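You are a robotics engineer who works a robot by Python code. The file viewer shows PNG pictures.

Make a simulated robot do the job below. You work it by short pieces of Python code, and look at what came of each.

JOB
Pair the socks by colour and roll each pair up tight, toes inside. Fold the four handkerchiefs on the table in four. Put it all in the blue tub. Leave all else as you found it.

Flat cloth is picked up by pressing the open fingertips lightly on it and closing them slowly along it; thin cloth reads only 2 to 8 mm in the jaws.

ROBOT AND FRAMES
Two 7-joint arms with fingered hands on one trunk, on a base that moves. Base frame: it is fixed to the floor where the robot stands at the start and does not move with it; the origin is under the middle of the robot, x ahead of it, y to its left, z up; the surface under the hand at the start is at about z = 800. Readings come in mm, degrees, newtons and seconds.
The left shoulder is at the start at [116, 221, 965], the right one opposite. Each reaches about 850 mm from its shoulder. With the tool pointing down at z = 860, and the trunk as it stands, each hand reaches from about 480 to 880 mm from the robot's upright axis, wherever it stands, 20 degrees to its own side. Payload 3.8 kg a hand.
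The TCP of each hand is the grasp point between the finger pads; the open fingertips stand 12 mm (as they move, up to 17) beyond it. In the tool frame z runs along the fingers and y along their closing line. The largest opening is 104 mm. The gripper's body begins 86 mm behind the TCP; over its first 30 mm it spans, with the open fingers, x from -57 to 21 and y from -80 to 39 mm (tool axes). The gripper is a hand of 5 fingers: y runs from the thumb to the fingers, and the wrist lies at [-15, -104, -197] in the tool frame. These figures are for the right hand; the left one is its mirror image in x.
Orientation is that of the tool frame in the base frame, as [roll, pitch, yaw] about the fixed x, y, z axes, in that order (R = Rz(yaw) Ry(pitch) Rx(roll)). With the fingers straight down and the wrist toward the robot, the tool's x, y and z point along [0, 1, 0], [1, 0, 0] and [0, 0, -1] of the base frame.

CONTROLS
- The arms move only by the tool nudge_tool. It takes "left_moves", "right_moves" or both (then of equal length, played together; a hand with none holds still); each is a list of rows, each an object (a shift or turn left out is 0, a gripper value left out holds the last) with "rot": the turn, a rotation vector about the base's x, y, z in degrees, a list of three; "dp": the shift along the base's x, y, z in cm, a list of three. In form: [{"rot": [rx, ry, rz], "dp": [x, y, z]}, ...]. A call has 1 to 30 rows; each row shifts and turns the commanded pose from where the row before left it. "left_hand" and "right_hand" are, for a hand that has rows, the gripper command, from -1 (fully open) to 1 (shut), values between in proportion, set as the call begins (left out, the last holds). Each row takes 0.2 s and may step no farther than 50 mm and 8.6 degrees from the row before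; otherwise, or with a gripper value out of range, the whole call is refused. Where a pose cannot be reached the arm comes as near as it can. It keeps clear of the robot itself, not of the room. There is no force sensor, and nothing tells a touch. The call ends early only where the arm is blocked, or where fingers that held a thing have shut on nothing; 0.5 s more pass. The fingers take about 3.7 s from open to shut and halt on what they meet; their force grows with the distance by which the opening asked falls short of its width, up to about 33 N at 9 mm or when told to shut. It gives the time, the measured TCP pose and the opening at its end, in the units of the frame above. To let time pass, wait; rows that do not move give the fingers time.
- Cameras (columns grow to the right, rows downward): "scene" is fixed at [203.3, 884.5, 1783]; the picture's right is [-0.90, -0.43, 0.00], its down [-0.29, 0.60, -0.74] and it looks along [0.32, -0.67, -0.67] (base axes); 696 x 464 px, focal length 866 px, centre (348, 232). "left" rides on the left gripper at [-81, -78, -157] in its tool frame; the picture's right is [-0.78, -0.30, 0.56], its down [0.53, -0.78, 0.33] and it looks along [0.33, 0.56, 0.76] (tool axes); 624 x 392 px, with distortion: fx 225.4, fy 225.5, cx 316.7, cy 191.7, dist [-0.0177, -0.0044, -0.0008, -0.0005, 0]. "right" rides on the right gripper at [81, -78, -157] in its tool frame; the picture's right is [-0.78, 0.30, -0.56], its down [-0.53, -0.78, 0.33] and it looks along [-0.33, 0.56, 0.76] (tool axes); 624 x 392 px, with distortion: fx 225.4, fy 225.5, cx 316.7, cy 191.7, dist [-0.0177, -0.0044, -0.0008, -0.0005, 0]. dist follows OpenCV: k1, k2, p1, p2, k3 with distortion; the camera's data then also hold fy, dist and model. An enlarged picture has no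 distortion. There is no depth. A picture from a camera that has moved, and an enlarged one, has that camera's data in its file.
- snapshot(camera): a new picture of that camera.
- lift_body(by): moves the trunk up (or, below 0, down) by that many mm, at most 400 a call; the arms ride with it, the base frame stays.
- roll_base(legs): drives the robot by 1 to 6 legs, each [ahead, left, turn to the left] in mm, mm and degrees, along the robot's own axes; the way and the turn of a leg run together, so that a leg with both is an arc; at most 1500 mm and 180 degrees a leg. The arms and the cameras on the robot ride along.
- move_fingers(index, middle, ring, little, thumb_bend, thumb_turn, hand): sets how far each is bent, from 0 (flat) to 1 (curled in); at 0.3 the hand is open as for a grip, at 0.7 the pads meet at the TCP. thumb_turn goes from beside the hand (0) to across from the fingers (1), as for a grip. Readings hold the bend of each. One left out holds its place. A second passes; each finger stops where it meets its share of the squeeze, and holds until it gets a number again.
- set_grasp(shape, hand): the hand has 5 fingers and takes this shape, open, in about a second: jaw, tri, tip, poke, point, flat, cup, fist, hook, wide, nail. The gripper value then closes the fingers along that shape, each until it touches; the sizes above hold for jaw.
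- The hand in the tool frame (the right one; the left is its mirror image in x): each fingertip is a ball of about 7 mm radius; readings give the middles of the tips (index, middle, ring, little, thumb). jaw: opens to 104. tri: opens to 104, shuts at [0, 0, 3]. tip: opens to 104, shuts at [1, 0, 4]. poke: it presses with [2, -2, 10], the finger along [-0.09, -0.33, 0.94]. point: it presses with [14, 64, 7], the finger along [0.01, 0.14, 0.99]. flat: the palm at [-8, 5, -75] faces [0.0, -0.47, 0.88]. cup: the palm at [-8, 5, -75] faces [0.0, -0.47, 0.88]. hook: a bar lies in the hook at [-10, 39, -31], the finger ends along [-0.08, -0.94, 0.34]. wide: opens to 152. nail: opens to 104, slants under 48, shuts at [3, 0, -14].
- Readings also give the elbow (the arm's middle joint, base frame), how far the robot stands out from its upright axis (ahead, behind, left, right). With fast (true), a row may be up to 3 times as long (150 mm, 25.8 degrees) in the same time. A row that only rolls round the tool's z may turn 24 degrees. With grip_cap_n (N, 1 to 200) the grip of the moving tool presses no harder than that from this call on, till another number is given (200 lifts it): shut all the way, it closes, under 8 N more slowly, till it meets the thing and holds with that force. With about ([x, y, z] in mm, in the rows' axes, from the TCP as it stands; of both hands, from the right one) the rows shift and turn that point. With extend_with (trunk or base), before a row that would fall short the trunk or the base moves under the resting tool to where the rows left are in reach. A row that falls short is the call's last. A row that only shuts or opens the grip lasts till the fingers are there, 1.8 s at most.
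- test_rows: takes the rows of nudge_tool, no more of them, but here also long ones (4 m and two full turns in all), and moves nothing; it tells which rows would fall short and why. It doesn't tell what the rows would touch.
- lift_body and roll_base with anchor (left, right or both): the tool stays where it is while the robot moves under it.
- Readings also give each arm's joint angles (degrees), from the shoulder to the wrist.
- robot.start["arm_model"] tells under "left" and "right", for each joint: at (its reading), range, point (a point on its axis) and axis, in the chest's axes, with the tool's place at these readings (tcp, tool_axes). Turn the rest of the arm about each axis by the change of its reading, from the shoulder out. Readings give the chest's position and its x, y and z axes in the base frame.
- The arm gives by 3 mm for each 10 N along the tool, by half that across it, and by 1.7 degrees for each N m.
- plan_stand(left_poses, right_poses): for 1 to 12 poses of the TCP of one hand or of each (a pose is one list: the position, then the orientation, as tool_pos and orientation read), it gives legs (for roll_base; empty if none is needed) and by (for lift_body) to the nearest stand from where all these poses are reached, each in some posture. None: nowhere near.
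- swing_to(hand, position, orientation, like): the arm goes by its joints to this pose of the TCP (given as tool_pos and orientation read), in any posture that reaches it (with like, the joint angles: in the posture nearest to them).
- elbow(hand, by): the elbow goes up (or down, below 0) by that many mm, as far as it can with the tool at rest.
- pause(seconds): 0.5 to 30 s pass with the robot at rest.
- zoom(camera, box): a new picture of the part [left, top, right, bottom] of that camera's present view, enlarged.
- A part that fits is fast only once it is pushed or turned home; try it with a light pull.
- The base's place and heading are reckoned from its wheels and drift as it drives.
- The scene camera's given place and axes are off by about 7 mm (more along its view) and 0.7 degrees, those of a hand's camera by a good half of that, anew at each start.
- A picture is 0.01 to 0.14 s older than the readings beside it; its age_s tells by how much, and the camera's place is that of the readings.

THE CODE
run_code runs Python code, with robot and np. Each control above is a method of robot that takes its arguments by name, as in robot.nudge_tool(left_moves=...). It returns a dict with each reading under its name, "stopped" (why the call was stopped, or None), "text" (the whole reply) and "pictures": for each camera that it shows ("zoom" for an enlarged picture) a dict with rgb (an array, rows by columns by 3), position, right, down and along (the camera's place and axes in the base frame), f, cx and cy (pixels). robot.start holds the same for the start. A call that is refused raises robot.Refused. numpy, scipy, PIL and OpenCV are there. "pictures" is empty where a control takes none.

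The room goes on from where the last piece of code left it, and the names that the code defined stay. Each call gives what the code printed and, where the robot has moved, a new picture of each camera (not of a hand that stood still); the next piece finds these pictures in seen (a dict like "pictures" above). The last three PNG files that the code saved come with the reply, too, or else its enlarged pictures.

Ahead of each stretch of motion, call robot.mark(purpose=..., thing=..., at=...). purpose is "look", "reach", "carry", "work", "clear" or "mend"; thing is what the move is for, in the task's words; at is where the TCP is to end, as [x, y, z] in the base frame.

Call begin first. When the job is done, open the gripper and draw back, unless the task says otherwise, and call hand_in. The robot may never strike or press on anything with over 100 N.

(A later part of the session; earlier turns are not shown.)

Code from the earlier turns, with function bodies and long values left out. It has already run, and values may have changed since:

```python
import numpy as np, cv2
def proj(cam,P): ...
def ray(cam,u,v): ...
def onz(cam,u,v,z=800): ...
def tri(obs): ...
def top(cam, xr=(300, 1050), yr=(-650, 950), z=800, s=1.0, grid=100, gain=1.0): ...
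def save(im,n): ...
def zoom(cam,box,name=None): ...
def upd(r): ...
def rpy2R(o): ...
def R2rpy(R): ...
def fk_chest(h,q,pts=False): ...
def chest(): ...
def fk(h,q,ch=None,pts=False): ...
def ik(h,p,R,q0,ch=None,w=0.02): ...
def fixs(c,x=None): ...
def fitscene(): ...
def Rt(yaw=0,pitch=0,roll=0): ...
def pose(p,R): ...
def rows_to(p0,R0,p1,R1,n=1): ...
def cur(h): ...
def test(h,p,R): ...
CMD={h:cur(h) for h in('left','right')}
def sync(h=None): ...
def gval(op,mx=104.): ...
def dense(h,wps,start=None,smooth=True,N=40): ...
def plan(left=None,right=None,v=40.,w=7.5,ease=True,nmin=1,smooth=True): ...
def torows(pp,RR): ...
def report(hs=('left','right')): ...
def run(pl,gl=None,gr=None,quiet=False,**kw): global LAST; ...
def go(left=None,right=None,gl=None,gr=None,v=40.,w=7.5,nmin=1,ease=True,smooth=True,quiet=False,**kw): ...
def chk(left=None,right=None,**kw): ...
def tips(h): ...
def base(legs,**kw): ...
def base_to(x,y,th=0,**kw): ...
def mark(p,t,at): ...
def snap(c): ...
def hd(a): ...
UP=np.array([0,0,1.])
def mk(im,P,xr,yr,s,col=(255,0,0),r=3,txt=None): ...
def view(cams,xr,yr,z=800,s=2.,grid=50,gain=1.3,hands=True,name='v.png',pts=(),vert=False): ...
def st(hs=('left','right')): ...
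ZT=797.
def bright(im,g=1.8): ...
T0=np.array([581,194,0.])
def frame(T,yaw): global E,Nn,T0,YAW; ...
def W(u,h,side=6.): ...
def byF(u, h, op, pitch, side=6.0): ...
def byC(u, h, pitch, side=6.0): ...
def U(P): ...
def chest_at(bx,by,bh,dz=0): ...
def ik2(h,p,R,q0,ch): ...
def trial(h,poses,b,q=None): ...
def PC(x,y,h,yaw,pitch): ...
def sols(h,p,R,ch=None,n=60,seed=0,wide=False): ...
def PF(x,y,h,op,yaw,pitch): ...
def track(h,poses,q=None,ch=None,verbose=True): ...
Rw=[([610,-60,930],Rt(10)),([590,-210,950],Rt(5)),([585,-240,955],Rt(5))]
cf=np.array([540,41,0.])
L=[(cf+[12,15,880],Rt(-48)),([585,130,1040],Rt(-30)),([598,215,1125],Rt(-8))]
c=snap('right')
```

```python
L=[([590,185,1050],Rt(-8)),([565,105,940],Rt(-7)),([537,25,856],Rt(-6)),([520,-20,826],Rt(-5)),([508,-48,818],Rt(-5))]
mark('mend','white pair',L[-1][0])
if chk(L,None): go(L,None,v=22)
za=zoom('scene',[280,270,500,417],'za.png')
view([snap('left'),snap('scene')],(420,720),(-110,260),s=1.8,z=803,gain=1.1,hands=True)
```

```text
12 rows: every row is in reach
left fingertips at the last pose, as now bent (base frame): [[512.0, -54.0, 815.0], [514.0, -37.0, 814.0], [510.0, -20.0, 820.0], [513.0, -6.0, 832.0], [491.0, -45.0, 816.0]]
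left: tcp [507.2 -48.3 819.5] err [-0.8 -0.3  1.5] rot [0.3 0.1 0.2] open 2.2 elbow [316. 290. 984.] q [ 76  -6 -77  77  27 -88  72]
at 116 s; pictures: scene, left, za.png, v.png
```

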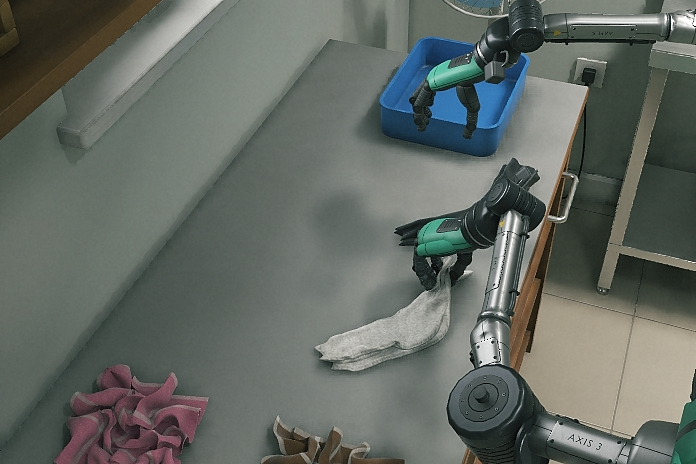

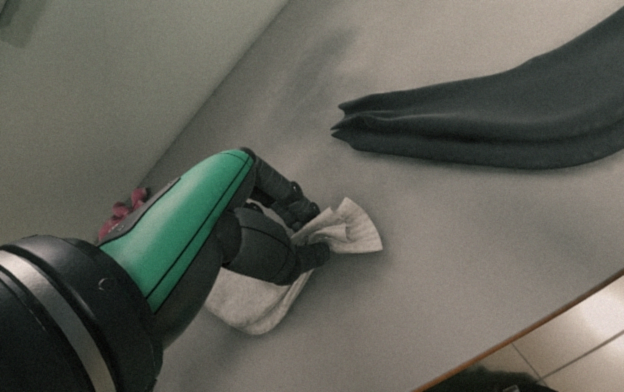

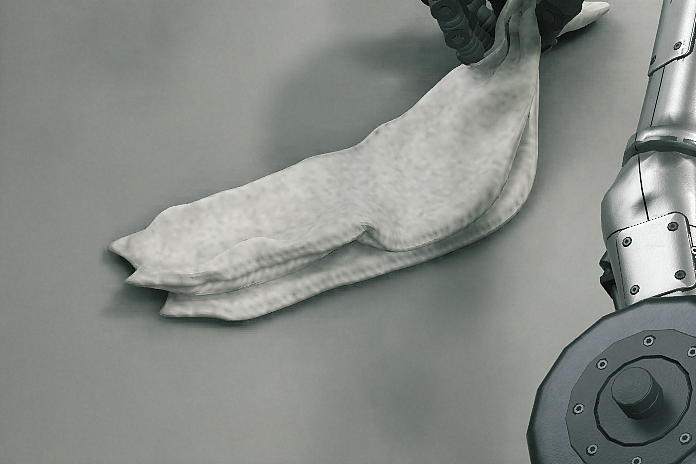

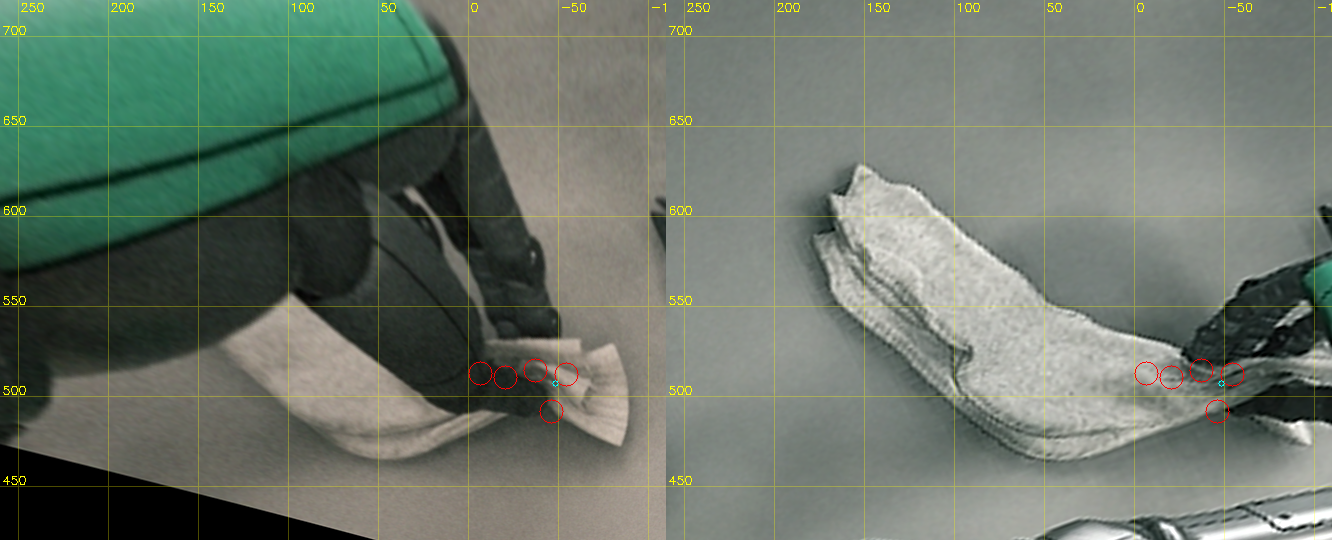

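```python
def seq(P,yaw):
    P=np.array([*P,0.]); e=hd(yaw)
    return [(P+UP*812,Rt(yaw,0)),(P+UP*812,Rt(yaw,-20)),(P-e*20+UP*845,Rt(yaw,10)),(P-e*45+UP*850,Rt(yaw,25)),(P-e*80+UP*840,Rt(yaw,38))]
qflip=np.array([87,30,-80,90,60,-70,30.])
for b in [(-17,133,0),(0,0,0),(0,-130,0),(-30,-130,20)]:
    ch=chest_at(*b); print('base',b)
    for P,yw in [((598,155),47),((540,95),60),((505,30),88)]:
        print('  R',P,yw,end=' '); track('right',seq(P,yw),qflip,ch)
        print('  L',P,yw,end=' '); track('left',seq(P,yw),None,ch)
```

```text
base (-17, 133, 0)
  R (598, 155) 47 e0 [ 67 -54   8] z1013 | e0 [ 76 -72  -1] z1044 | e0 [ 62 -49  12] z1003 | e0 [ 52 -32  15] z979 | e0 [ 42 -15  17] z953
  L (598, 155) 47 e0 [ 55 -93 113] z1074 | e0 [ 74 -84 101] z1082 | e0 [ 64 -94 123] z1128 | e0 [  59 -102  130] z1127 | e0 [  50 -113  133] z1089
  R (540, 95) 60 e0 [ 77 -55  -8] z1009 | e0 [ 80 -73  -6] z1040 | e0 [ 82 -46 -11] z1018 | e0 [ 94 -29 -28] z1006 | e0 [114 -29 -60] z945
  L (540, 95) 60 e0 [ 72 -98 132] z1100 | e0 [ 83 -87 126] z1104 | e0 [  76 -103  135] z1125 | e11 [  62 -114  134] z1094 | e55 [  58 -114  138] z1092
  R (505, 30) 88 e0 [ 98 -68 -50] z1001 | e0 [ 88 -77 -37] z1036 | e0 [109 -67 -58] z1004 | e0 [118 -71 -71] z961 | e0 [122 -81 -82] z920
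  L (505, 30) 88 e10 [  64 -114  148] z1052 | e0 [ 90 -94 156] z1094 | e42 [  76 -114  152] z1088 | e92 [  77 -114  154] z1100 | e144 [  70 -114  153] z1091
base (0, 0, 0)
  R (598, 155) 47 e0 [ 62 -54  17] z1022 | e3 [ 85 -67  -4] z1066 | e0 [ 54 -47  29] z1027 | e0 [ 32 -39  38] z976 | e0 [ 10 -28  43] z916
  L (598, 155) 47 e0 [ 50 -91 110] z1073 | e0 [ 71 -83  97] z1082 | e0 [ 55 -94 122] z1132 | e0 [  54 -100  136] z1158 | e0 [  59 -107  149] z1161
  R (540, 95) 60 e0 [ 67 -56   7] z1006 | e0 [ 76 -73   2] z1041 | e0 [ 64 -49   9] z999 | e0 [ 58 -32   8] z976 | e0 [ 56 -11   4] z969
  L (540, 95) 60 e0 [ 68 -96 136] z1121 | e0 [ 78 -85 124] z1111 | e0 [ 77 -97 143] z1176 | e0 [  81 -103  149] z1182 | e0 [  79 -114  152] z1143
  R (505, 30) 88 e0 [ 87 -64 -34] z988 | e0 [ 84 -76 -25] z1034 | e0 [ 97 -59 -41] z990 | e0 [108 -57 -57] z951 | e0 [115 -65 -72] z901
  L (505, 30) 88 e0 [ 97 -98 160] z1147 | e0 [ 94 -85 159] z1142 | e0 [ 104 -105  157] z1161 | e19 [ 100 -114  154] z1136 | e71 [  94 -114  156] z1130
base (0, -130, 0)
  R (598, 155) 47 e20 [ 70 -44  16] z1046 | e68 [ 77 -55  13] z1057 | e0 [ 59 -43  29] z1049 | e0 [ 27 -38  48] z996 | e0 [ -2 -33  57] z925
  L (598, 155) 47 e0 [ 36 -91  91] z1016 | e0 [ 61 -87  80] z1038 | e0 [ 39 -92 106] z1082 | e0 [  31 -101  122] z1108 | e0 [  33 -110  140] z1133
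  R (540, 95) 60 e0 [ 68 -52   9] z1025 | e13 [ 83 -66  -2] z1062 | e0 [ 60 -46  18] z1021 | e0 [ 42 -35  25] z971 | e0 [ 28 -23  25] z917
  L (540, 95) 60 e0 [ 56 -95 124] z1098 | e0 [ 72 -85 111] z1096 | e0 [ 61 -98 135] z1154 | e0 [  65 -104  149] z1184 | e0 [  73 -108  160] z1184
  R (505, 30) 88 e0 [ 82 -61 -29] z996 | e0 [ 86 -73 -25] z1049 | e0 [ 90 -55 -32] z996 | e0 [ 98 -49 -46] z951 | e0 [107 -51 -65] z899
  L (505, 30) 88 e0 [ 84 -99 157] z1144 | e0 [ 83 -89 150] z1121 | e0 [  96 -100  158] z1191 | e0 [ 102 -107  158] z1181 | e6 [ 105 -114  154] z1141
base (-30, -130, 20)
  R (598, 155) 47 e0 [ 59 -53  24] z1029 | e18 [ 80 -64   1] z1068 | e0 [ 48 -50  39] z1029 | e0 [ 22 -45  53] z985 | e0 [ -7 -38  66] z935
  L (598, 155) 47 e0 [ 34 -82  78] z1017 | e0 [ 51 -81  58] z1045 | e0 [ 34 -86  91] z1049 | e0 [ 25 -92 107] z1067 | e0 [  18 -101  118] z1065
  R (540, 95) 60 e0 [ 61 -55  19] z1014 | e0 [ 73 -73   8] z1042 | e0 [ 53 -51  24] z1001 | e0 [ 36 -37  32] z972 | e0 [ 17 -23  38] z931
  L (540, 95) 60 e0 [ 51 -91 108] z1065 | e0 [ 72 -84  95] z1076 | e0 [ 59 -92 119] z1126 | e0 [  55 -100  130] z1134 | e0 [  50 -110  136] z1108
  R (505, 30) 88 e0 [ 82 -58 -21] z1001 | e0 [ 81 -74 -15] z1037 | e0 [ 90 -50 -26] z1007 | e0 [104 -40 -44] z980 | e0 [118 -42 -68] z930
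  L (505, 30) 88 e0 [  77 -100  137] z1101 | e0 [ 86 -88 133] z1108 | e0 [  79 -106  136] z1115 | e24 [  67 -114  137] z1096 | e70 [  61 -114  140] z1092
at 116 s; pictures: none, as the robot has not moved
```

```python
p=CMD['left'][0].copy()
mark('clear','cuffs of the white pair',[610,400,960])
go([(p+UP*3,None)],None,gl=gval(66),nmin=1,quiet=True)
L=[(p+[0,8,60],None),([560,180,945],Rt(-40)),([610,400,945],Rt(-72))]
if chk(L,None): go(L,None)
frame([606,165],47.)
p,R=byF(-8,110,36,-3,3)
q,e=ik2('right',p,R,qflip,None); print(np.round(q),e)
mark('reach','toes of the white pair',p)
r=upd(robot.swing_to(hand='right',position=[float(a) for a in p],orientation=[float(a) for a in R2rpy(R)],like=[float(a) for a in q])); print(r['stopped']); CMD['right']=(p,R); report()
go(None,[byF(-8,45,36,-4,3)],gr=gval(36),v=25)
view([snap('right'),snap('scene')],(500,670),(60,230),s=3.5,z=803,gain=1.1,pts=[W(0,0,0),W(40,0,0),W(80,0,0)],hands=False)
```

```text
14 rows: every row is in reach
left fingertips at the last pose, as now bent (base frame): [[615.0, 362.0, 941.0], [631.0, 370.0, 942.0], [647.0, 374.0, 945.0], [663.0, 377.0, 957.0], [597.0, 438.0, 943.0]]
left: tcp [609.  400.5 946. ] err [-1.   0.5  1. ] rot [-0.2 -0.2  0.3] open 65.0 elbow [ 273.  545. 1061.] q [ 87  46 -56  64 101 -86 -56]
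[ 91.  22. -74.  80.  74. -67.   9.] 0.0020442861785104267
None
left: tcp [608.9 400.5 945.8] err [-1.1  0.5  0.8] rot [ 0.1 -0.2  0.5] open 65.0 elbow [ 273.  545. 1062.] q [ 87  46 -56  64 101 -86 -56]
right: tcp [592.2 154.4 912.5] err [-0.2 -0.4  0.2] rot [ 0.2 -0.1 -0. ] open 58.9 elbow [ 329. -171. 1050.] q [ 89  21 -70  80  71 -69   8]
right: tcp [592.5 154.8 847.9] err [ 0.1 -0.1  0.2] rot [-0.  0.  0.] open 34.6 elbow [ 324. -168. 1026.] q [ 84  21 -74  78  68 -63   7]
at 125 s; pictures: scene, right, left, v.png
```

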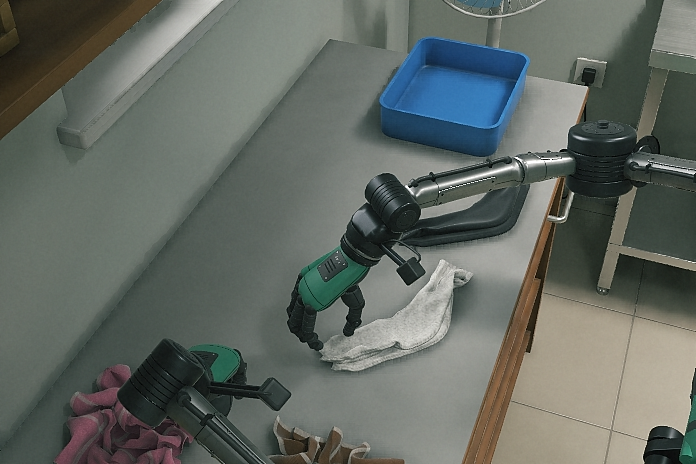

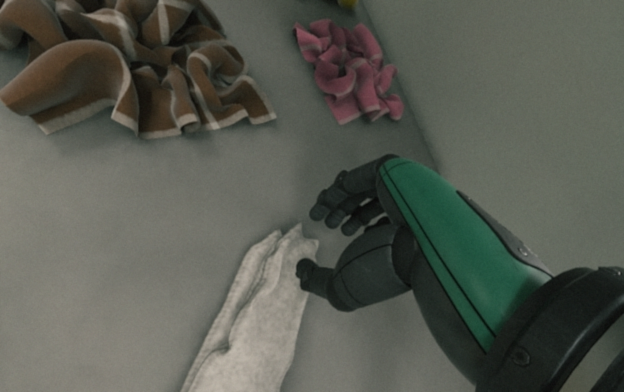

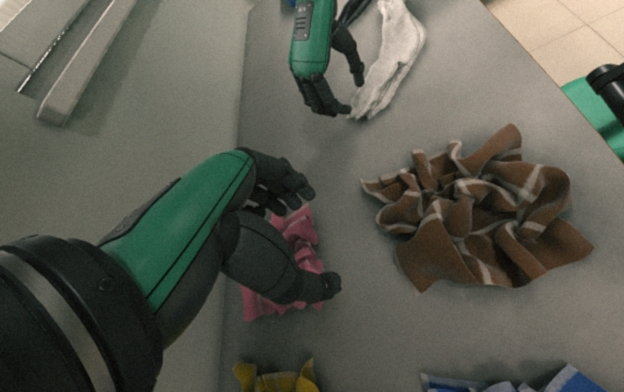

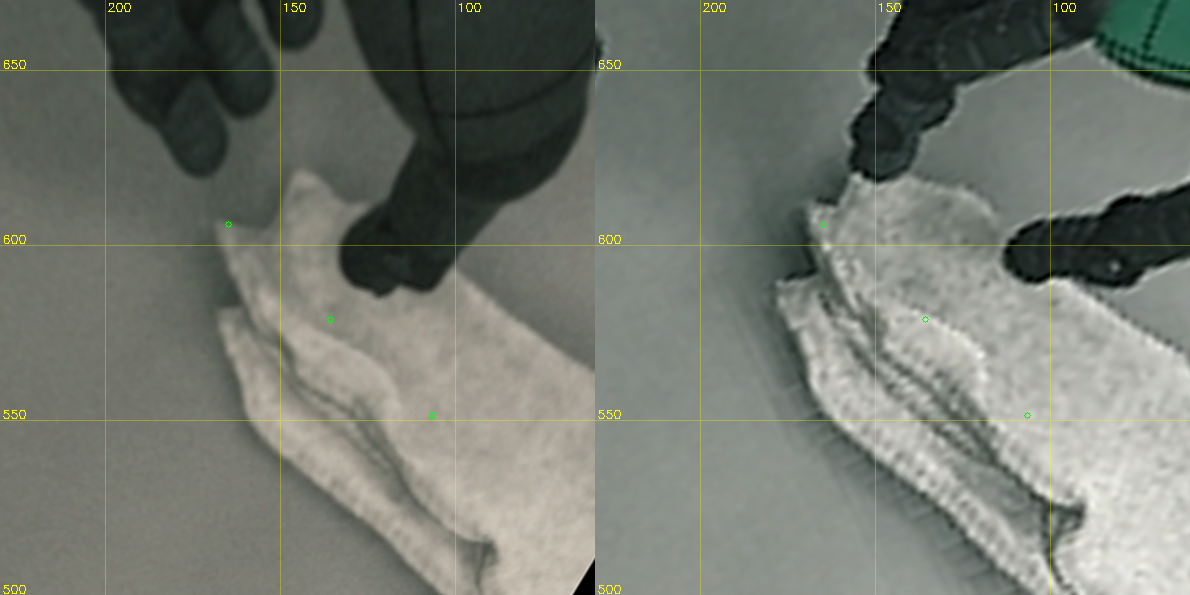

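```python
frame([607,157],47.); sd=5.
mark('reach','toes of the white pair',byF(-8,6.5,36,-5,sd)[0])
go(None,[byF(-8,6.5,36,-5,sd)],v=14,quiet=True); st(['right'])
mark('work','white pair',byC(66,32,42,sd)[0])
go(None,[byF(28,6.5,0,-15,sd)],gr=1,nmin=8,ease=False,quiet=True); st(['right'])
za=zoom('scene',[290,300,430,393],'za.png')
Rw=[byC(40,22,8,sd),byC(51,31,30,sd),byC(66,32,43,sd)]
if chk(None,Rw): go(None,Rw,v=10,w=7)
zb=zoom('scene',[300,300,440,393],'zb.png')
zc=zoom('left',[330,45,430,130],'zc.png')
```

```text
right cmd z 809.7 err [ 0.3 -0.1  0. ] rot [-0.1 -0.   0.1] tipz [803.  803.  807.5 819.7 809.4] open 36.1 [0.57, 0.56, 0.56, 0.56, 0.56, 1.0]
right cmd z 809.2 err [0.3 0.3 0.2] rot [0.1 0.1 0.1] tipz [802.8 803.2 808.5 820.7 808.2] open 0.0 [0.68, 0.7, 0.72, 0.72, 0.7, 1.0]
9 rows: every row is in reach
right fingertips at the last pose, as now bent (base frame): [[555.0, 120.0, 831.0], [569.0, 107.0, 831.0], [577.0, 91.0, 830.0], [583.0, 75.0, 842.0], [554.0, 107.0, 822.0]]
right: tcp [556.3 110.  831.8] err [-0.2 -0.1 -0.1] rot [-0.1 -0.  -0. ] open 0.0 elbow [ 192. -287.  936.] q [ 48  47 -59 106  37  -8  18]
at 132 s; pictures: scene, right, za.png, zb.png, zc.png
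```

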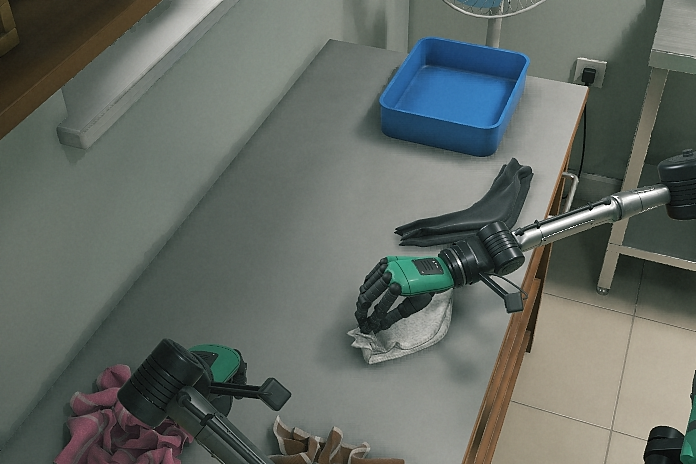

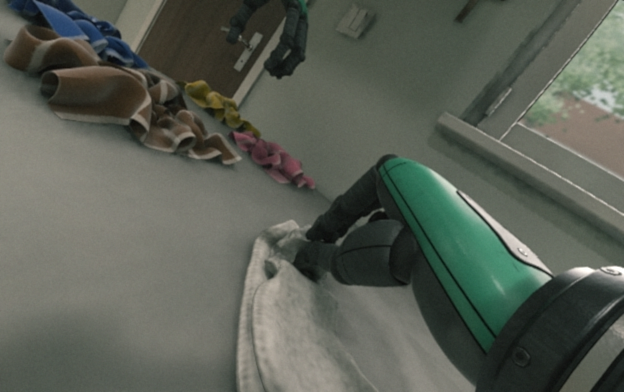

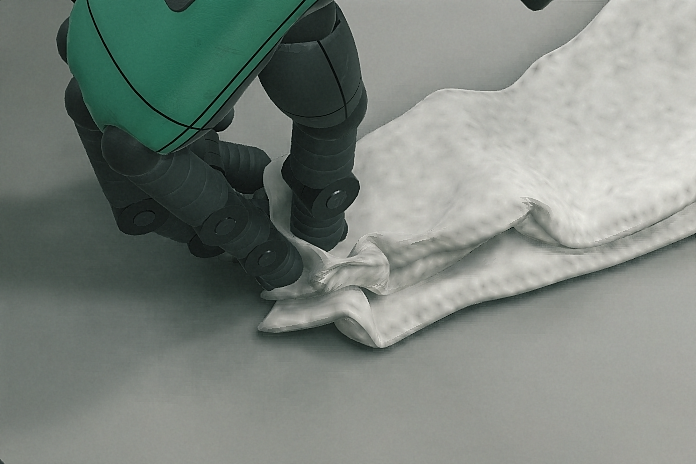

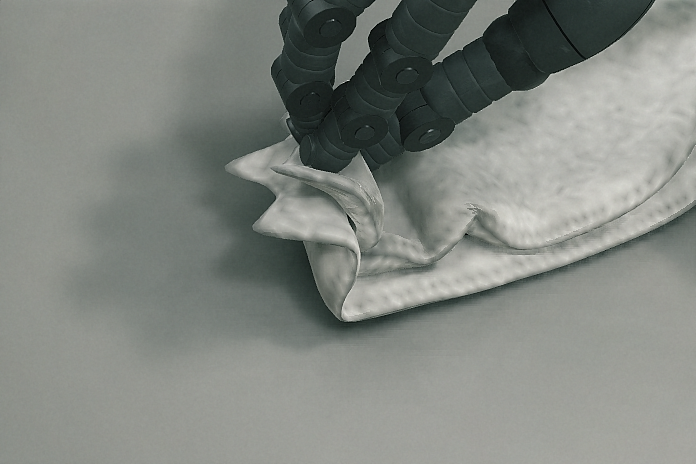

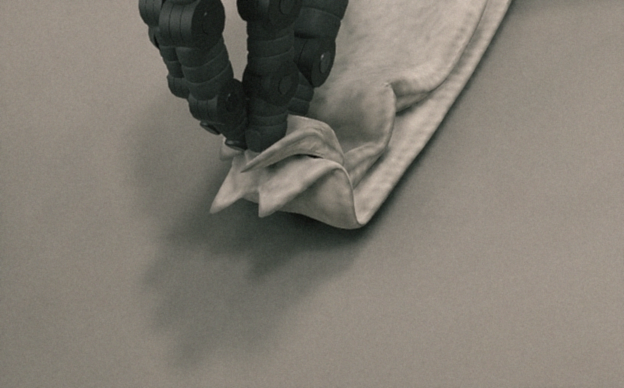

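```python
mark('work','white pair',byF(72,17,30,-13,sd)[0])
go(None,[byC(74,32,43,sd)],v=10,quiet=True)
go(None,[byF(74,35,12,28,sd),byF(74,28,26,0,sd),byF(72,18,30,-13,sd)],gr=gval(30),v=8,w=6,quiet=True); st(['right'])
za=zoom('scene',[320,295,460,388],'za.png')
mark('reach','fold of the white pair',byF(42,40,24,-15,sd)[0])
go(None,[byF(68,38,30,-13,sd),byF(42,42,24,-15,sd)],gr=gval(24),v=14,quiet=True)
zb=zoom('scene',[320,295,460,388],'zb.png')
zc=zoom('left',[335,40,435,125],'zc.png')
```

```text
right cmd z 823.8 err [-0.2 -0.6 -0.3] rot [ 0.1  0.1 -0.1] tipz [814.5 815.3 818.1 829.4 825.7] open 30.7 [0.59, 0.58, 0.59, 0.59, 0.58, 1.0]
at 136 s; pictures: scene, right, za.png, zb.png, zc.png
```

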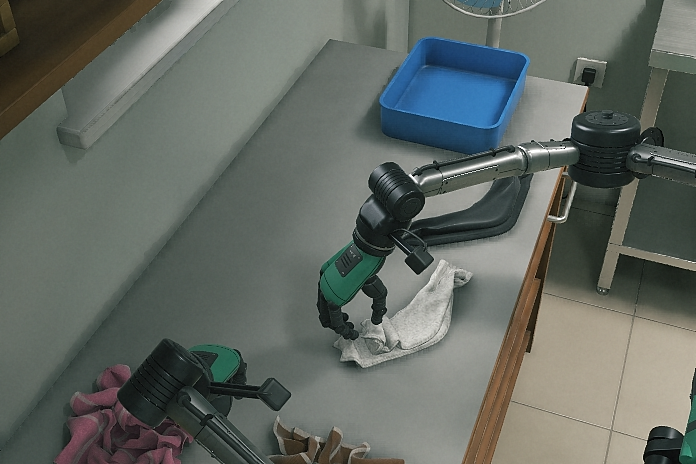

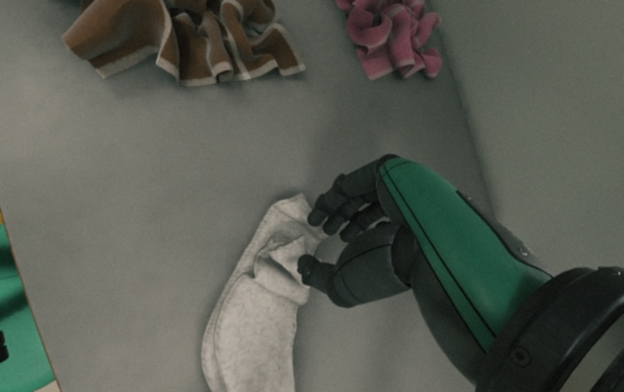

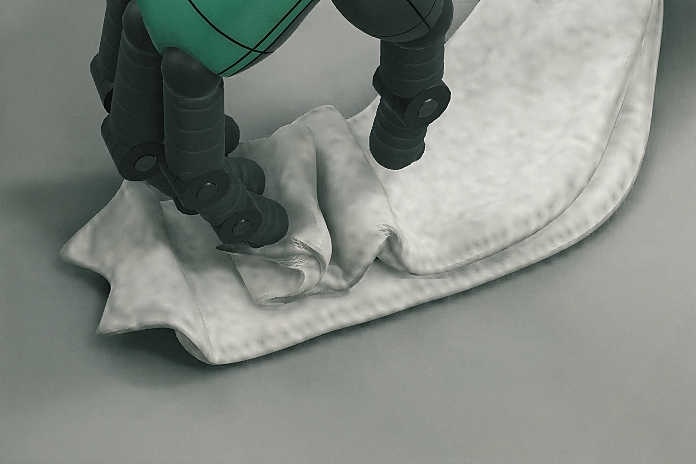

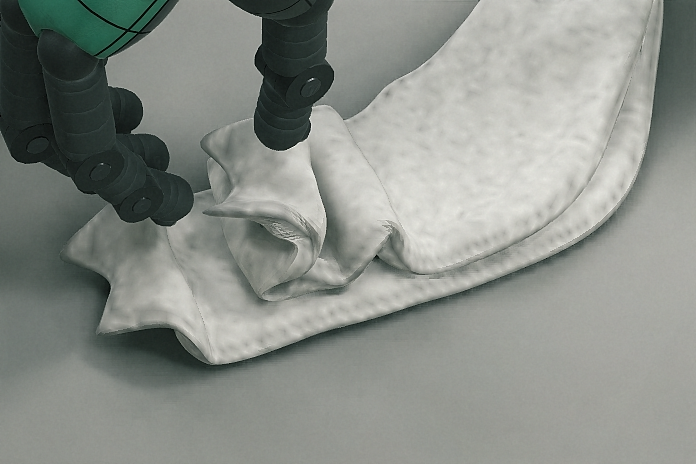

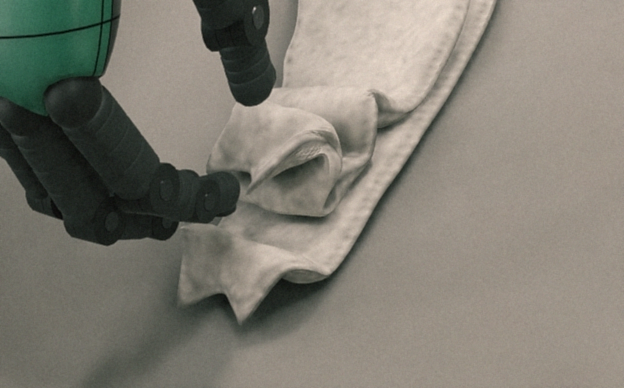

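```python
fb=fixs(zb)
for n,o in (('low tip L',[(fb,100,334),(zc,240,322)]),('low tip R',[(fb,62,255),(zc,180,303)]),('up tip L',[(fb,205,212),(zc,247,193)]),('up fold L',[(fb,265,299),(zc,325,214)]),('low kink L',[(fb,215,363),(zc,326,278)]),('up kink',[(fb,388,226),(zc,375,93)])):
    P,e=tri(o); print(n,U(P),np.round(e,1))
zd=zoom('right',[220,170,380,330],'zd.png')
```

```text
low tip L [14.4 16.5  1.5] [1.1 1.1]
low tip R [12.  -8.7  9.9] [0.9 0.9]
up tip L [52.9  3.5 24.6] [0.5 0.5]
up fold L [64.2 23.2  2.3] [0.6 0.6]
low kink L [44.7 32.5 -7.8] [0.5 0.5]
up kink [102.2  26.2  20.8] [0.4 0.4]
at 136 s; pictures: zd.png
```

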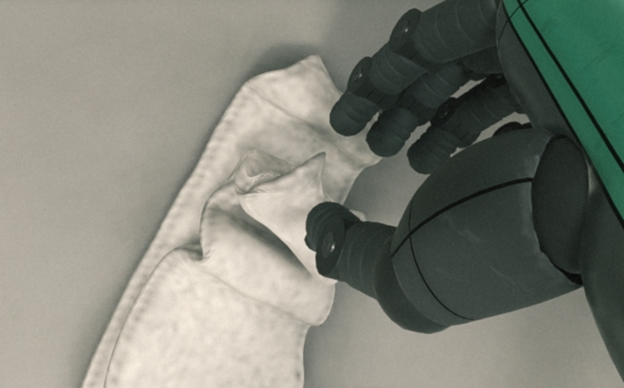

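```python
for n,o in (('low tip L',[(fb,100,334),(zd,318,56)]),('low tip R',[(fb,62,255),(zd,380,160)]),('up tip L',[(fb,205,212),(zd,322,153)]),('up tip R',[(fb,203,143),(zd,362,214)]),('up fold L',[(fb,265,299),(zd,245,153)]),('up kink',[(fb,388,226),(zd,200,252)])):
    P,e=tri(o); print(n,U(P),np.round(e,1))
print([U(t) for t in tips('right')])
```

```text
low tip L [17.2 13.4 -6.1] [1.4 1.4]
low tip R [ 32.5 -67.9 -63.8] [0.7 0.7]
up tip L [57.7 -2.9 13.1] [2.2 2.2]
up tip R [ 70.7 -38.1   1.8] [1.9 1.9]
up fold L [69.6 20.1 -6.7] [3.7 3.7]
up kink [108.9  22.6  13.4] [4.7 4.7]
[array([43. , 11.2, 42.1]), array([41.6, -5.9, 41.8]), array([ 39.9, -23. ,  45.7]), array([ 36.6, -36.7,  55.8]), array([78.6,  5.5, 52.3])]
at 136 s; pictures: none, as the robot has not moved
```

```python
def ov(cam,name,hs=('right',),pts=()):
    im=np.ascontiguousarray(cam['rgb'].copy())
    for h in hs:
        for T in tips(h):
            uv=proj(cam,T); d=(T-cam['position'])@cam['along']
            if np.all(np.isfinite(uv)): cv2.circle(im,tuple(int(round(a)) for a in uv),int(7*cam['f']/d),(255,0,0),1)
    for P in pts:
        uv=proj(cam,P)
        if np.all(np.isfinite(uv)): cv2.circle(im,tuple(int(round(a)) for a in uv),3,(0,255,0),1)
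    save(im,name)
ov(fb,'za.png'); ov(zd,'zb.png'); ov(zc,'zc.png')
for h in (15,25,35): print(h,U(onz(zd,322,153,ZT+h)),U(onz(fb,205,212,ZT+h)),U(onz(zc,247,193,ZT+h)))
for h in (0,6,12): print(h,U(onz(zd,318,56,ZT+h)),U(onz(fb,100,334,ZT+h)),U(onz(zc,240,322,ZT+h)))
```

```text
15 [59.5 -0.1 15. ] [56.1 -3.6 15. ] [59.7 -6.4 15. ]
25 [61.1  4.  25. ] [52.9  4.4 25. ] [52.7  3.2 25. ]
35 [62.8  8.2 35. ] [49.6 12.5 35. ] [45.7 12.8 35. ]
0 [20.2 16.5  0. ] [14.9 16.7  0. ] [15.3 13.8  0. ]
6 [22.2 18.4  6. ] [13.3 21.3  6. ] [12.1 18.9  6. ]
12 [24.2 20.3 12. ] [11.6 25.9 12. ] [ 9. 24. 12.]
at 136 s; pictures: za.png, zb.png, zc.png
```

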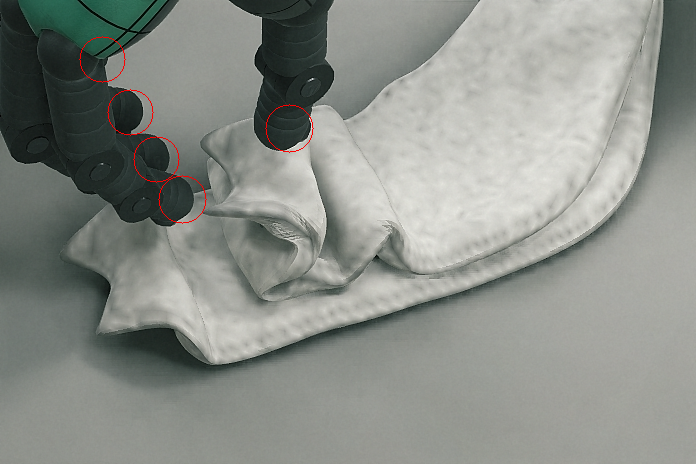

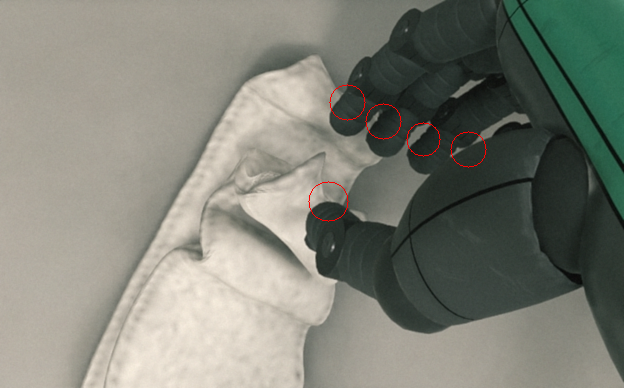

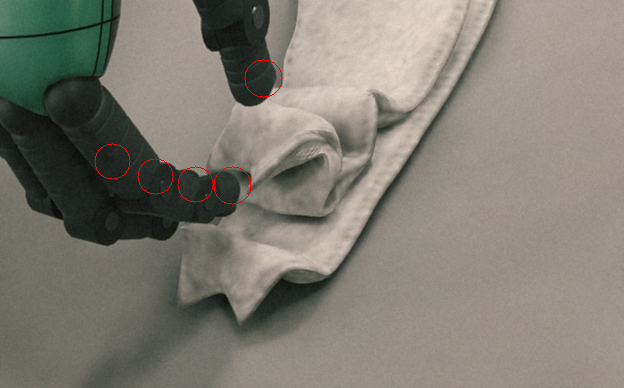

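```python
ze=zoom('left',[240,150,380,310]); ov(ze,'za.png',hs=('left',))
print(np.round(proj(ze,tips('left')),1), np.round(proj(zd,tips('right')),1))
```

```text
[[319.  107.5]
 [284.7 129.8]
 [249.2 145.2]
 [201.1 156.8]
 [375.7 318.4]] [[347.2 102.2]
 [383.2 121.4]
 [423.3 138.8]
 [468.2 148.7]
 [328.2 201.1]]
at 136 s; pictures: za.png
```

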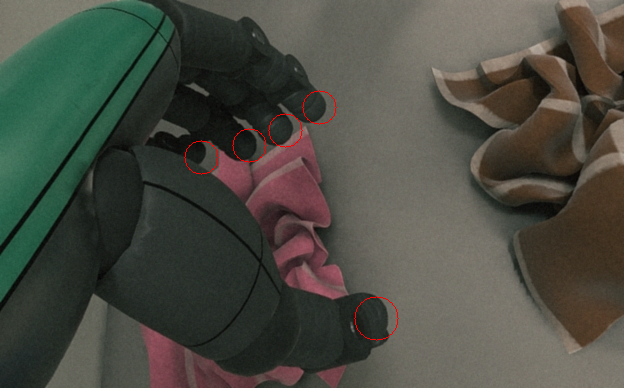

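```python
def fixc(c,name):
    if name=='scene': return fixs(c)
    d=dict(c)
    d['position']=c['position']+(-6.3*c['down'] if name=='right' else 3.2*c['right']+0.5*c['down'])
    return d
def zoom(cam,box,name=None,g=1.0):
    r=robot.zoom(camera=cam,box=[int(b) for b in box]); p=r['pictures']['zoom']
    if name: save(bright(p['rgb'],g),name)
    return fixc(p,cam)
def snap(c): return fixc(robot.snapshot(camera=c)['pictures'][c],c)
zd2=fixc(zd,'right')
for n,o in (('up tip L',[(fb,205,212),(zd2,322,153)]),('up tip R',[(fb,203,143),(zd2,362,214)]),('low tip L',[(fb,100,334),(zd2,318,56)])):
    P,e=tri(o); print(n,U(P),np.round(e,1))
sd=-6.
mark('mend','upper white sock toe',byC(22,24,-12,2)[0])
go(None,[byF(45,20,24,-15,sd)],v=14,quiet=True)
go(None,[byF(60,19,0,-22,sd)],gr=1,nmin=6,ease=False,quiet=True); st(['right'])
go(None,[byC(58,52,-20,sd),byC(36,52,-18,0),byC(22,26,-18,4)],v=12,quiet=True)
za=zoom('scene',[300,285,450,385],'za.png')
zb=zoom('right',[220,190,380,350],'zb.png')
```

```text
up tip L [54.3  4.7 23.1] [1.8 1.8]
up tip R [ 66.6 -28.4  13.7] [1.7 1.7]
low tip L [14.7 19.5  2.2] [1. 1.]
right cmd z 822.3 err [ 0.   0.3 -0.7] rot [ 0.3 -0.1 -0.1] tipz [816.6 815.4 821.8 831.4 819.4] open 0.0 [0.7, 0.71, 0.72, 0.72, 0.7, 1.0]
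at 142 s; pictures: scene, right, za.png, zb.png
```

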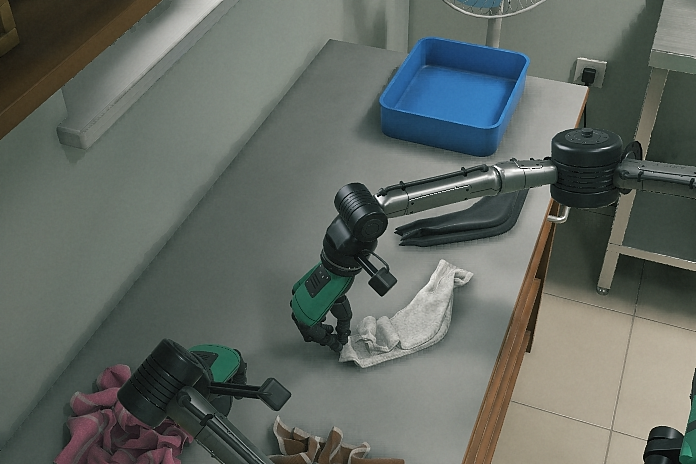

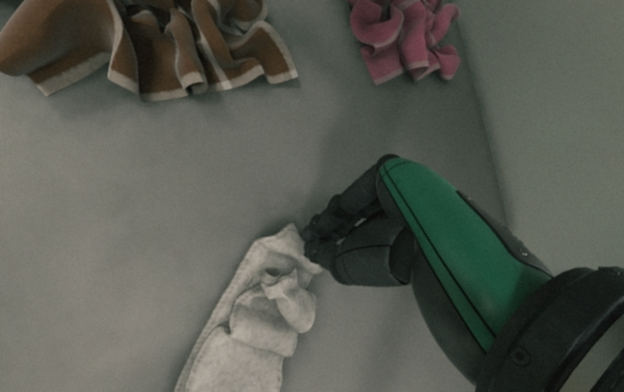

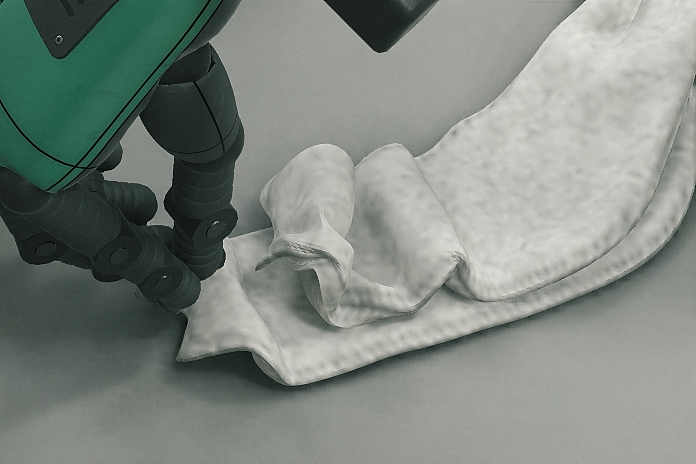

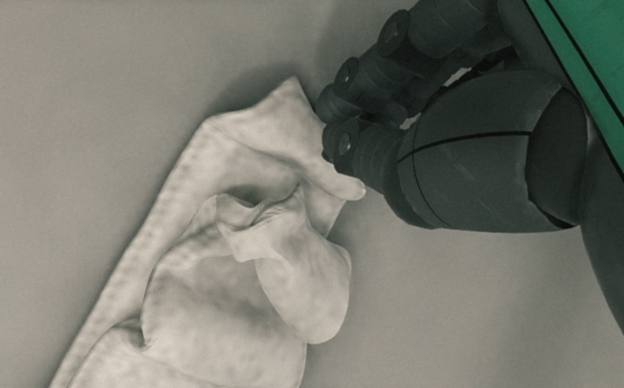

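```python
def side(cam,name,s0=0.,ur=(-10,150),hr=(-5,70),s=4.):
    us=np.arange(ur[0],ur[1],1/s); hs=np.arange(hr[1],hr[0],-1/s); Uu,Hh=np.meshgrid(us,hs)
    P=T0+Nn*s0-E*Uu[...,None]+UP*(ZT+Hh[...,None]); uv=np.nan_to_num(proj(cam,P),nan=-100).astype(np.float32)
    im=np.ascontiguousarray(cv2.remap(cam['rgb'],uv[...,0],uv[...,1],cv2.INTER_CUBIC))
    for u in range(0,int(ur[1]),20): c=int((u-ur[0])*s); cv2.line(im,(c,im.shape[0]-12),(c,im.shape[0]),(255,255,0),1); cv2.putText(im,str(u),(c+2,im.shape[0]-3),0,.4,(255,255,0),1)
    for h in range(0,int(hr[1]),10): r=int((hr[1]-h)*s); cv2.line(im,(0,r),(10,r),(255,255,0),1); cv2.putText(im,str(h),(12,r+4),0,.4,(255,255,0),1)
    save(im,name)
def plan_view(cam,name,h=10.,ur=(-10,170),sr=(-60,60),s=4.):
    us=np.arange(ur[0],ur[1],1/s); ss=np.arange(sr[0],sr[1],1/s); Uu,Ss=np.meshgrid(us,ss)
    P=T0+Nn*Ss[...,None]-E*Uu[...,None]+UP*(ZT+h); uv=np.nan_to_num(proj(cam,P),nan=-100).astype(np.float32)
    im=np.ascontiguousarray(cv2.remap(cam['rgb'],uv[...,0],uv[...,1],cv2.INTER_CUBIC)); o=im.copy()
    for u in range(int(np.ceil(ur[0]/20)*20),int(ur[1]),20): c=int((u-ur[0])*s); cv2.line(o,(c,0),(c,im.shape[0]),(255,255,0),1); cv2.putText(im,str(u),(c+2,im.shape[0]-3),0,.4,(255,0,0),1)
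    for q in range(int(np.ceil(sr[0]/20)*20),int(sr[1]),20): r=int((q-sr[0])*s); cv2.line(o,(0,r),(im.shape[1],r),(255,255,0),1); cv2.putText(im,str(q),(2,r+12),0,.4,(255,0,0),1)
    im=cv2.addWeighted(o,.3,im,.7,0)
    if name: save(im,name)
    return im
for n,o in (('tip L',[(za,257,269),(zb,302,185)]),('top L',[(za,340,250),(zb,236,258)]),('top R',[(za,325,146),(zb,330,338)]),('hump L',[(za,460,255),(zb,140,325)])):
    P,e=tri(o); print(n,U(P),np.round(e,1))
save(np.concatenate([plan_view(za,None,25),plan_view(zb,None,25)],0),'v.png')
```

```text
tip L [47.5 -1.4  7.8] [1.6 1.6]
top L [72.3 15.5 26. ] [4.7 4.7]
top R [ 88.2 -38.4  11.8] [3.6 3.6]
hump L [99.2 37.2 35.7] [0.8 0.8]
at 142 s; pictures: v.png
```

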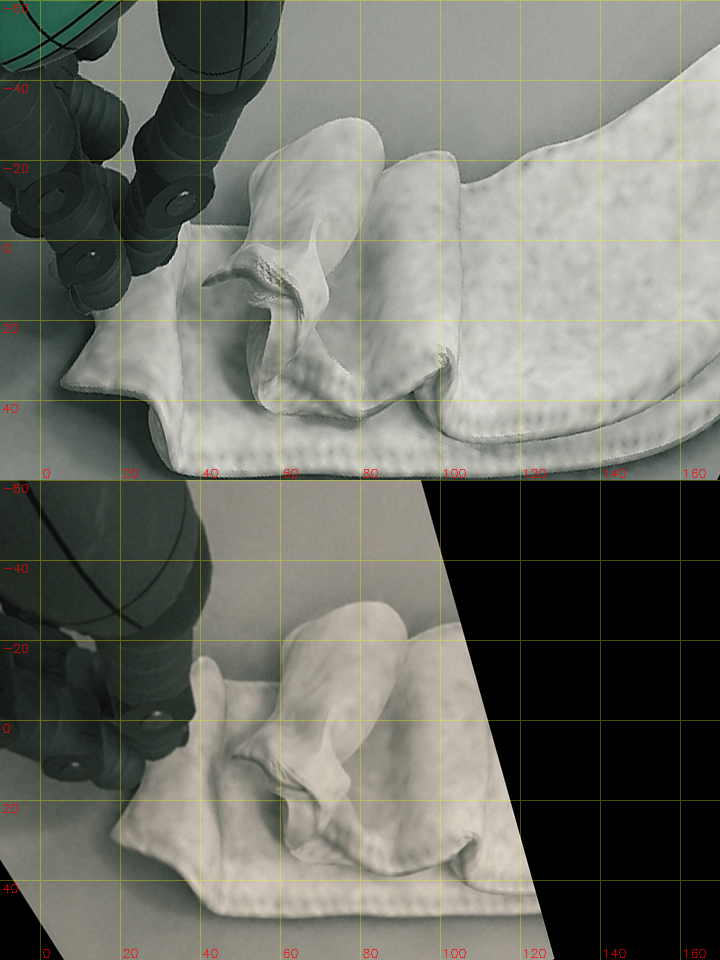

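```python
sd=2.
mark('mend','upper white sock toe',byC(66,17,-3,sd)[0])
go(None,[byC(34,50,-10,sd),byC(66,48,-3,sd)],gr=gval(34),v=14,quiet=True)
go(None,[byC(66,18,-3,sd)],v=14,quiet=True)
go(None,[byC(66,18,-5,sd)],gr=1,nmin=1,quiet=True); st(['right'])
go(None,[byC(56,42,-12,sd),byC(32,30,-28,6)],v=10,quiet=True)
za=zoom('scene',[300,285,450,385],'za.png')
zb=zoom('right',[220,190,380,350],'zb.png')
```

```text
right cmd z 819.0 err [-0.2 -0.5 -0.1] rot [ 0.   0.  -0.1] tipz [813.7 812.8 818.  828.8 817. ] open 22.8 [0.62, 0.63, 0.63, 0.62, 0.6, 1.0]
at 148 s; pictures: scene, right, za.png, zb.png
```

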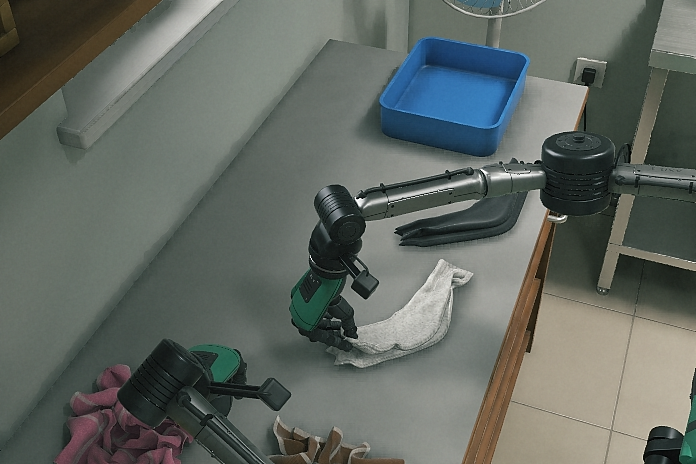

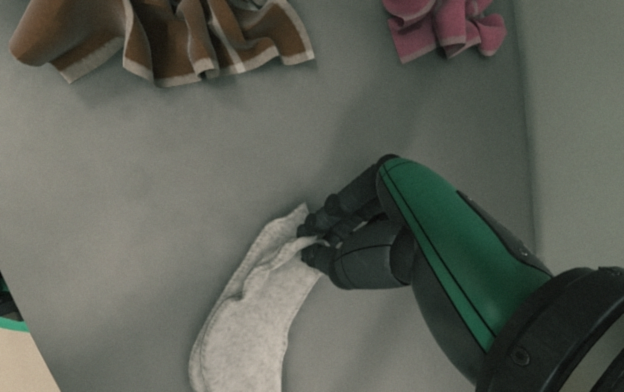

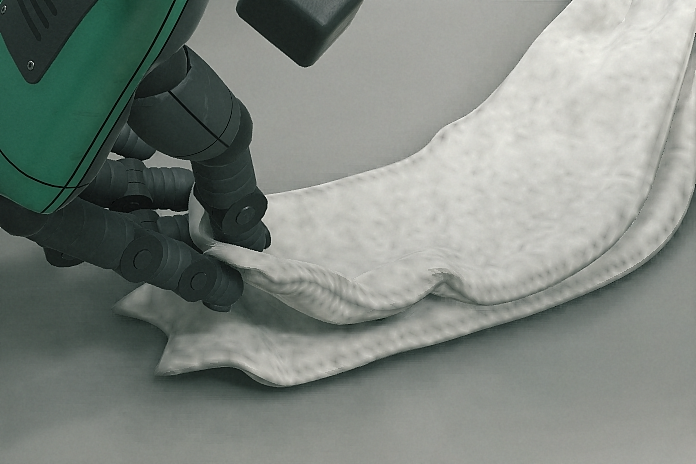

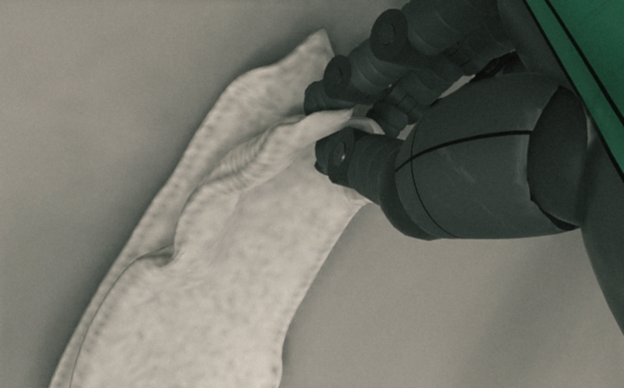

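```python
sd=7.
mark('mend','upper white sock toe',byC(20,19,-28,sd)[0])
go(None,[byC(20,19,-28,sd)],v=10,quiet=True)
mark('reach','toes of the white pair',byF(-10,6,34,-7,sd)[0])
go(None,[byF(2,17,17,-20,sd),byF(-11,14,34,-10,sd)],gr=gval(34),nmin=5,quiet=True)
def touch(h,posef,h0,step=2.,lim=1.0,n=5):
    """lower by steps until the arm gives; posef(height)->pose"""
    hh=h0; e0=cur(h)[0][2]-CMD[h][0][2]
    for i in range(n):
        go(**{h:[posef(hh)]},v=12,quiet=True); e=cur(h)[0][2]-CMD[h][0][2]-e0
        print('  h',hh,'give',round(e,1),'tip',np.round(tips(h)[[0,1,4],2]-ZT,1))
        if e>lim: return hh,e
        hh-=step
    return hh+step,e
hc,e=touch('right',lambda h:byF(-11,h,34,-7,sd),5.)
za=zoom('scene',[290,300,420,387],'za.png')
zb=zoom('right',[240,190,380,330],'zb.png')
```

```text
h 5.0 give 0.6 tip [ 5.2  5.8 12.5]
  h 3.0 give 2.1 tip [ 5.2  5.4 11.9]
at 151 s; pictures: scene, right, za.png, zb.png
```

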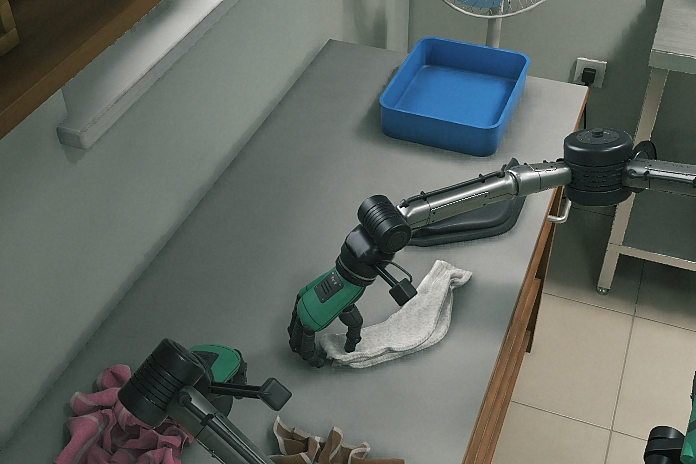

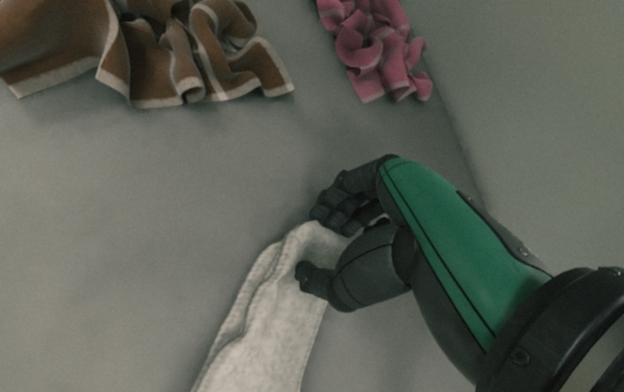

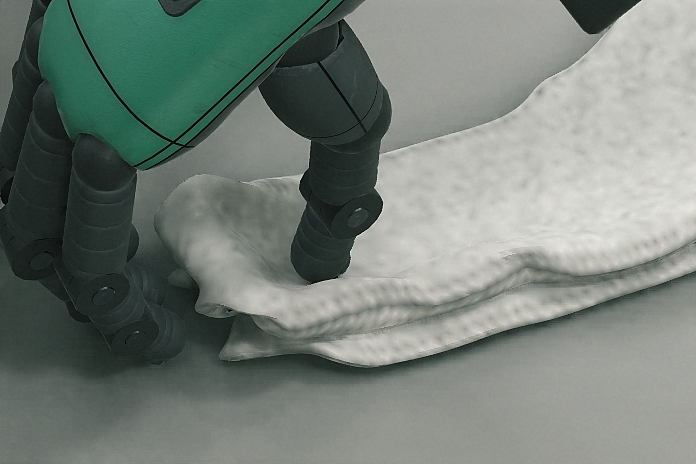

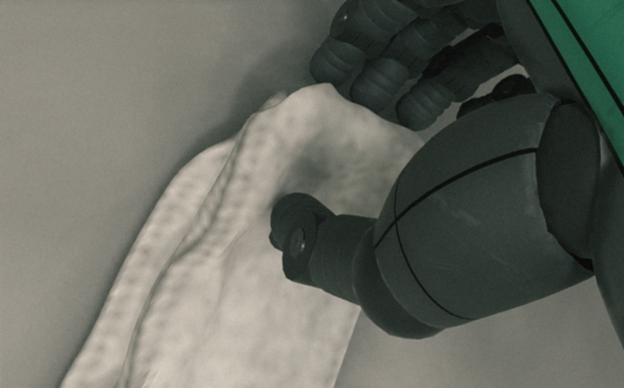

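```python
mark('work','white pair',byC(92,31,42,sd)[0])
go(None,[byF(23,4,0,-16,sd)],gr=1,nmin=9,ease=False,quiet=True); st(['right'])
za=zoom('scene',[295,300,425,387],'za.png')
Rw=[byC(38,26,4,sd),byC(60,41,26,sd),byC(80,38,38,sd),byC(93,31,42,sd)]
if chk(None,Rw): go(None,Rw,v=10,w=7)
zb=zoom('scene',[330,295,460,382],'zb.png')
zc=zoom('left',[335,40,435,125],'zc.png')
```

```text
right cmd z 806.8 err [-0.5  1.9  2.1] rot [ 0.5  0.1 -0.1] tipz [802.8 803.2 807.6 820.4 808.4] open 0.0 [0.67, 0.71, 0.72, 0.72, 0.7, 1.0]
9 rows: every row is in reach
right fingertips at the last pose, as now bent (base frame): [[537.0, 101.0, 830.0], [548.0, 88.0, 828.0], [557.0, 73.0, 830.0], [563.0, 57.0, 841.0], [533.0, 88.0, 821.0]]
right: tcp [536.7  91.  831. ] err [ 0.1 -0.8  0. ] rot [-0.2 -0.1 -0. ] open 0.0 elbow [ 176. -306.  947.] q [ 46  52 -59 111  34  -8  22]
at 157 s; pictures: scene, right, za.png, zb.png, zc.png
```

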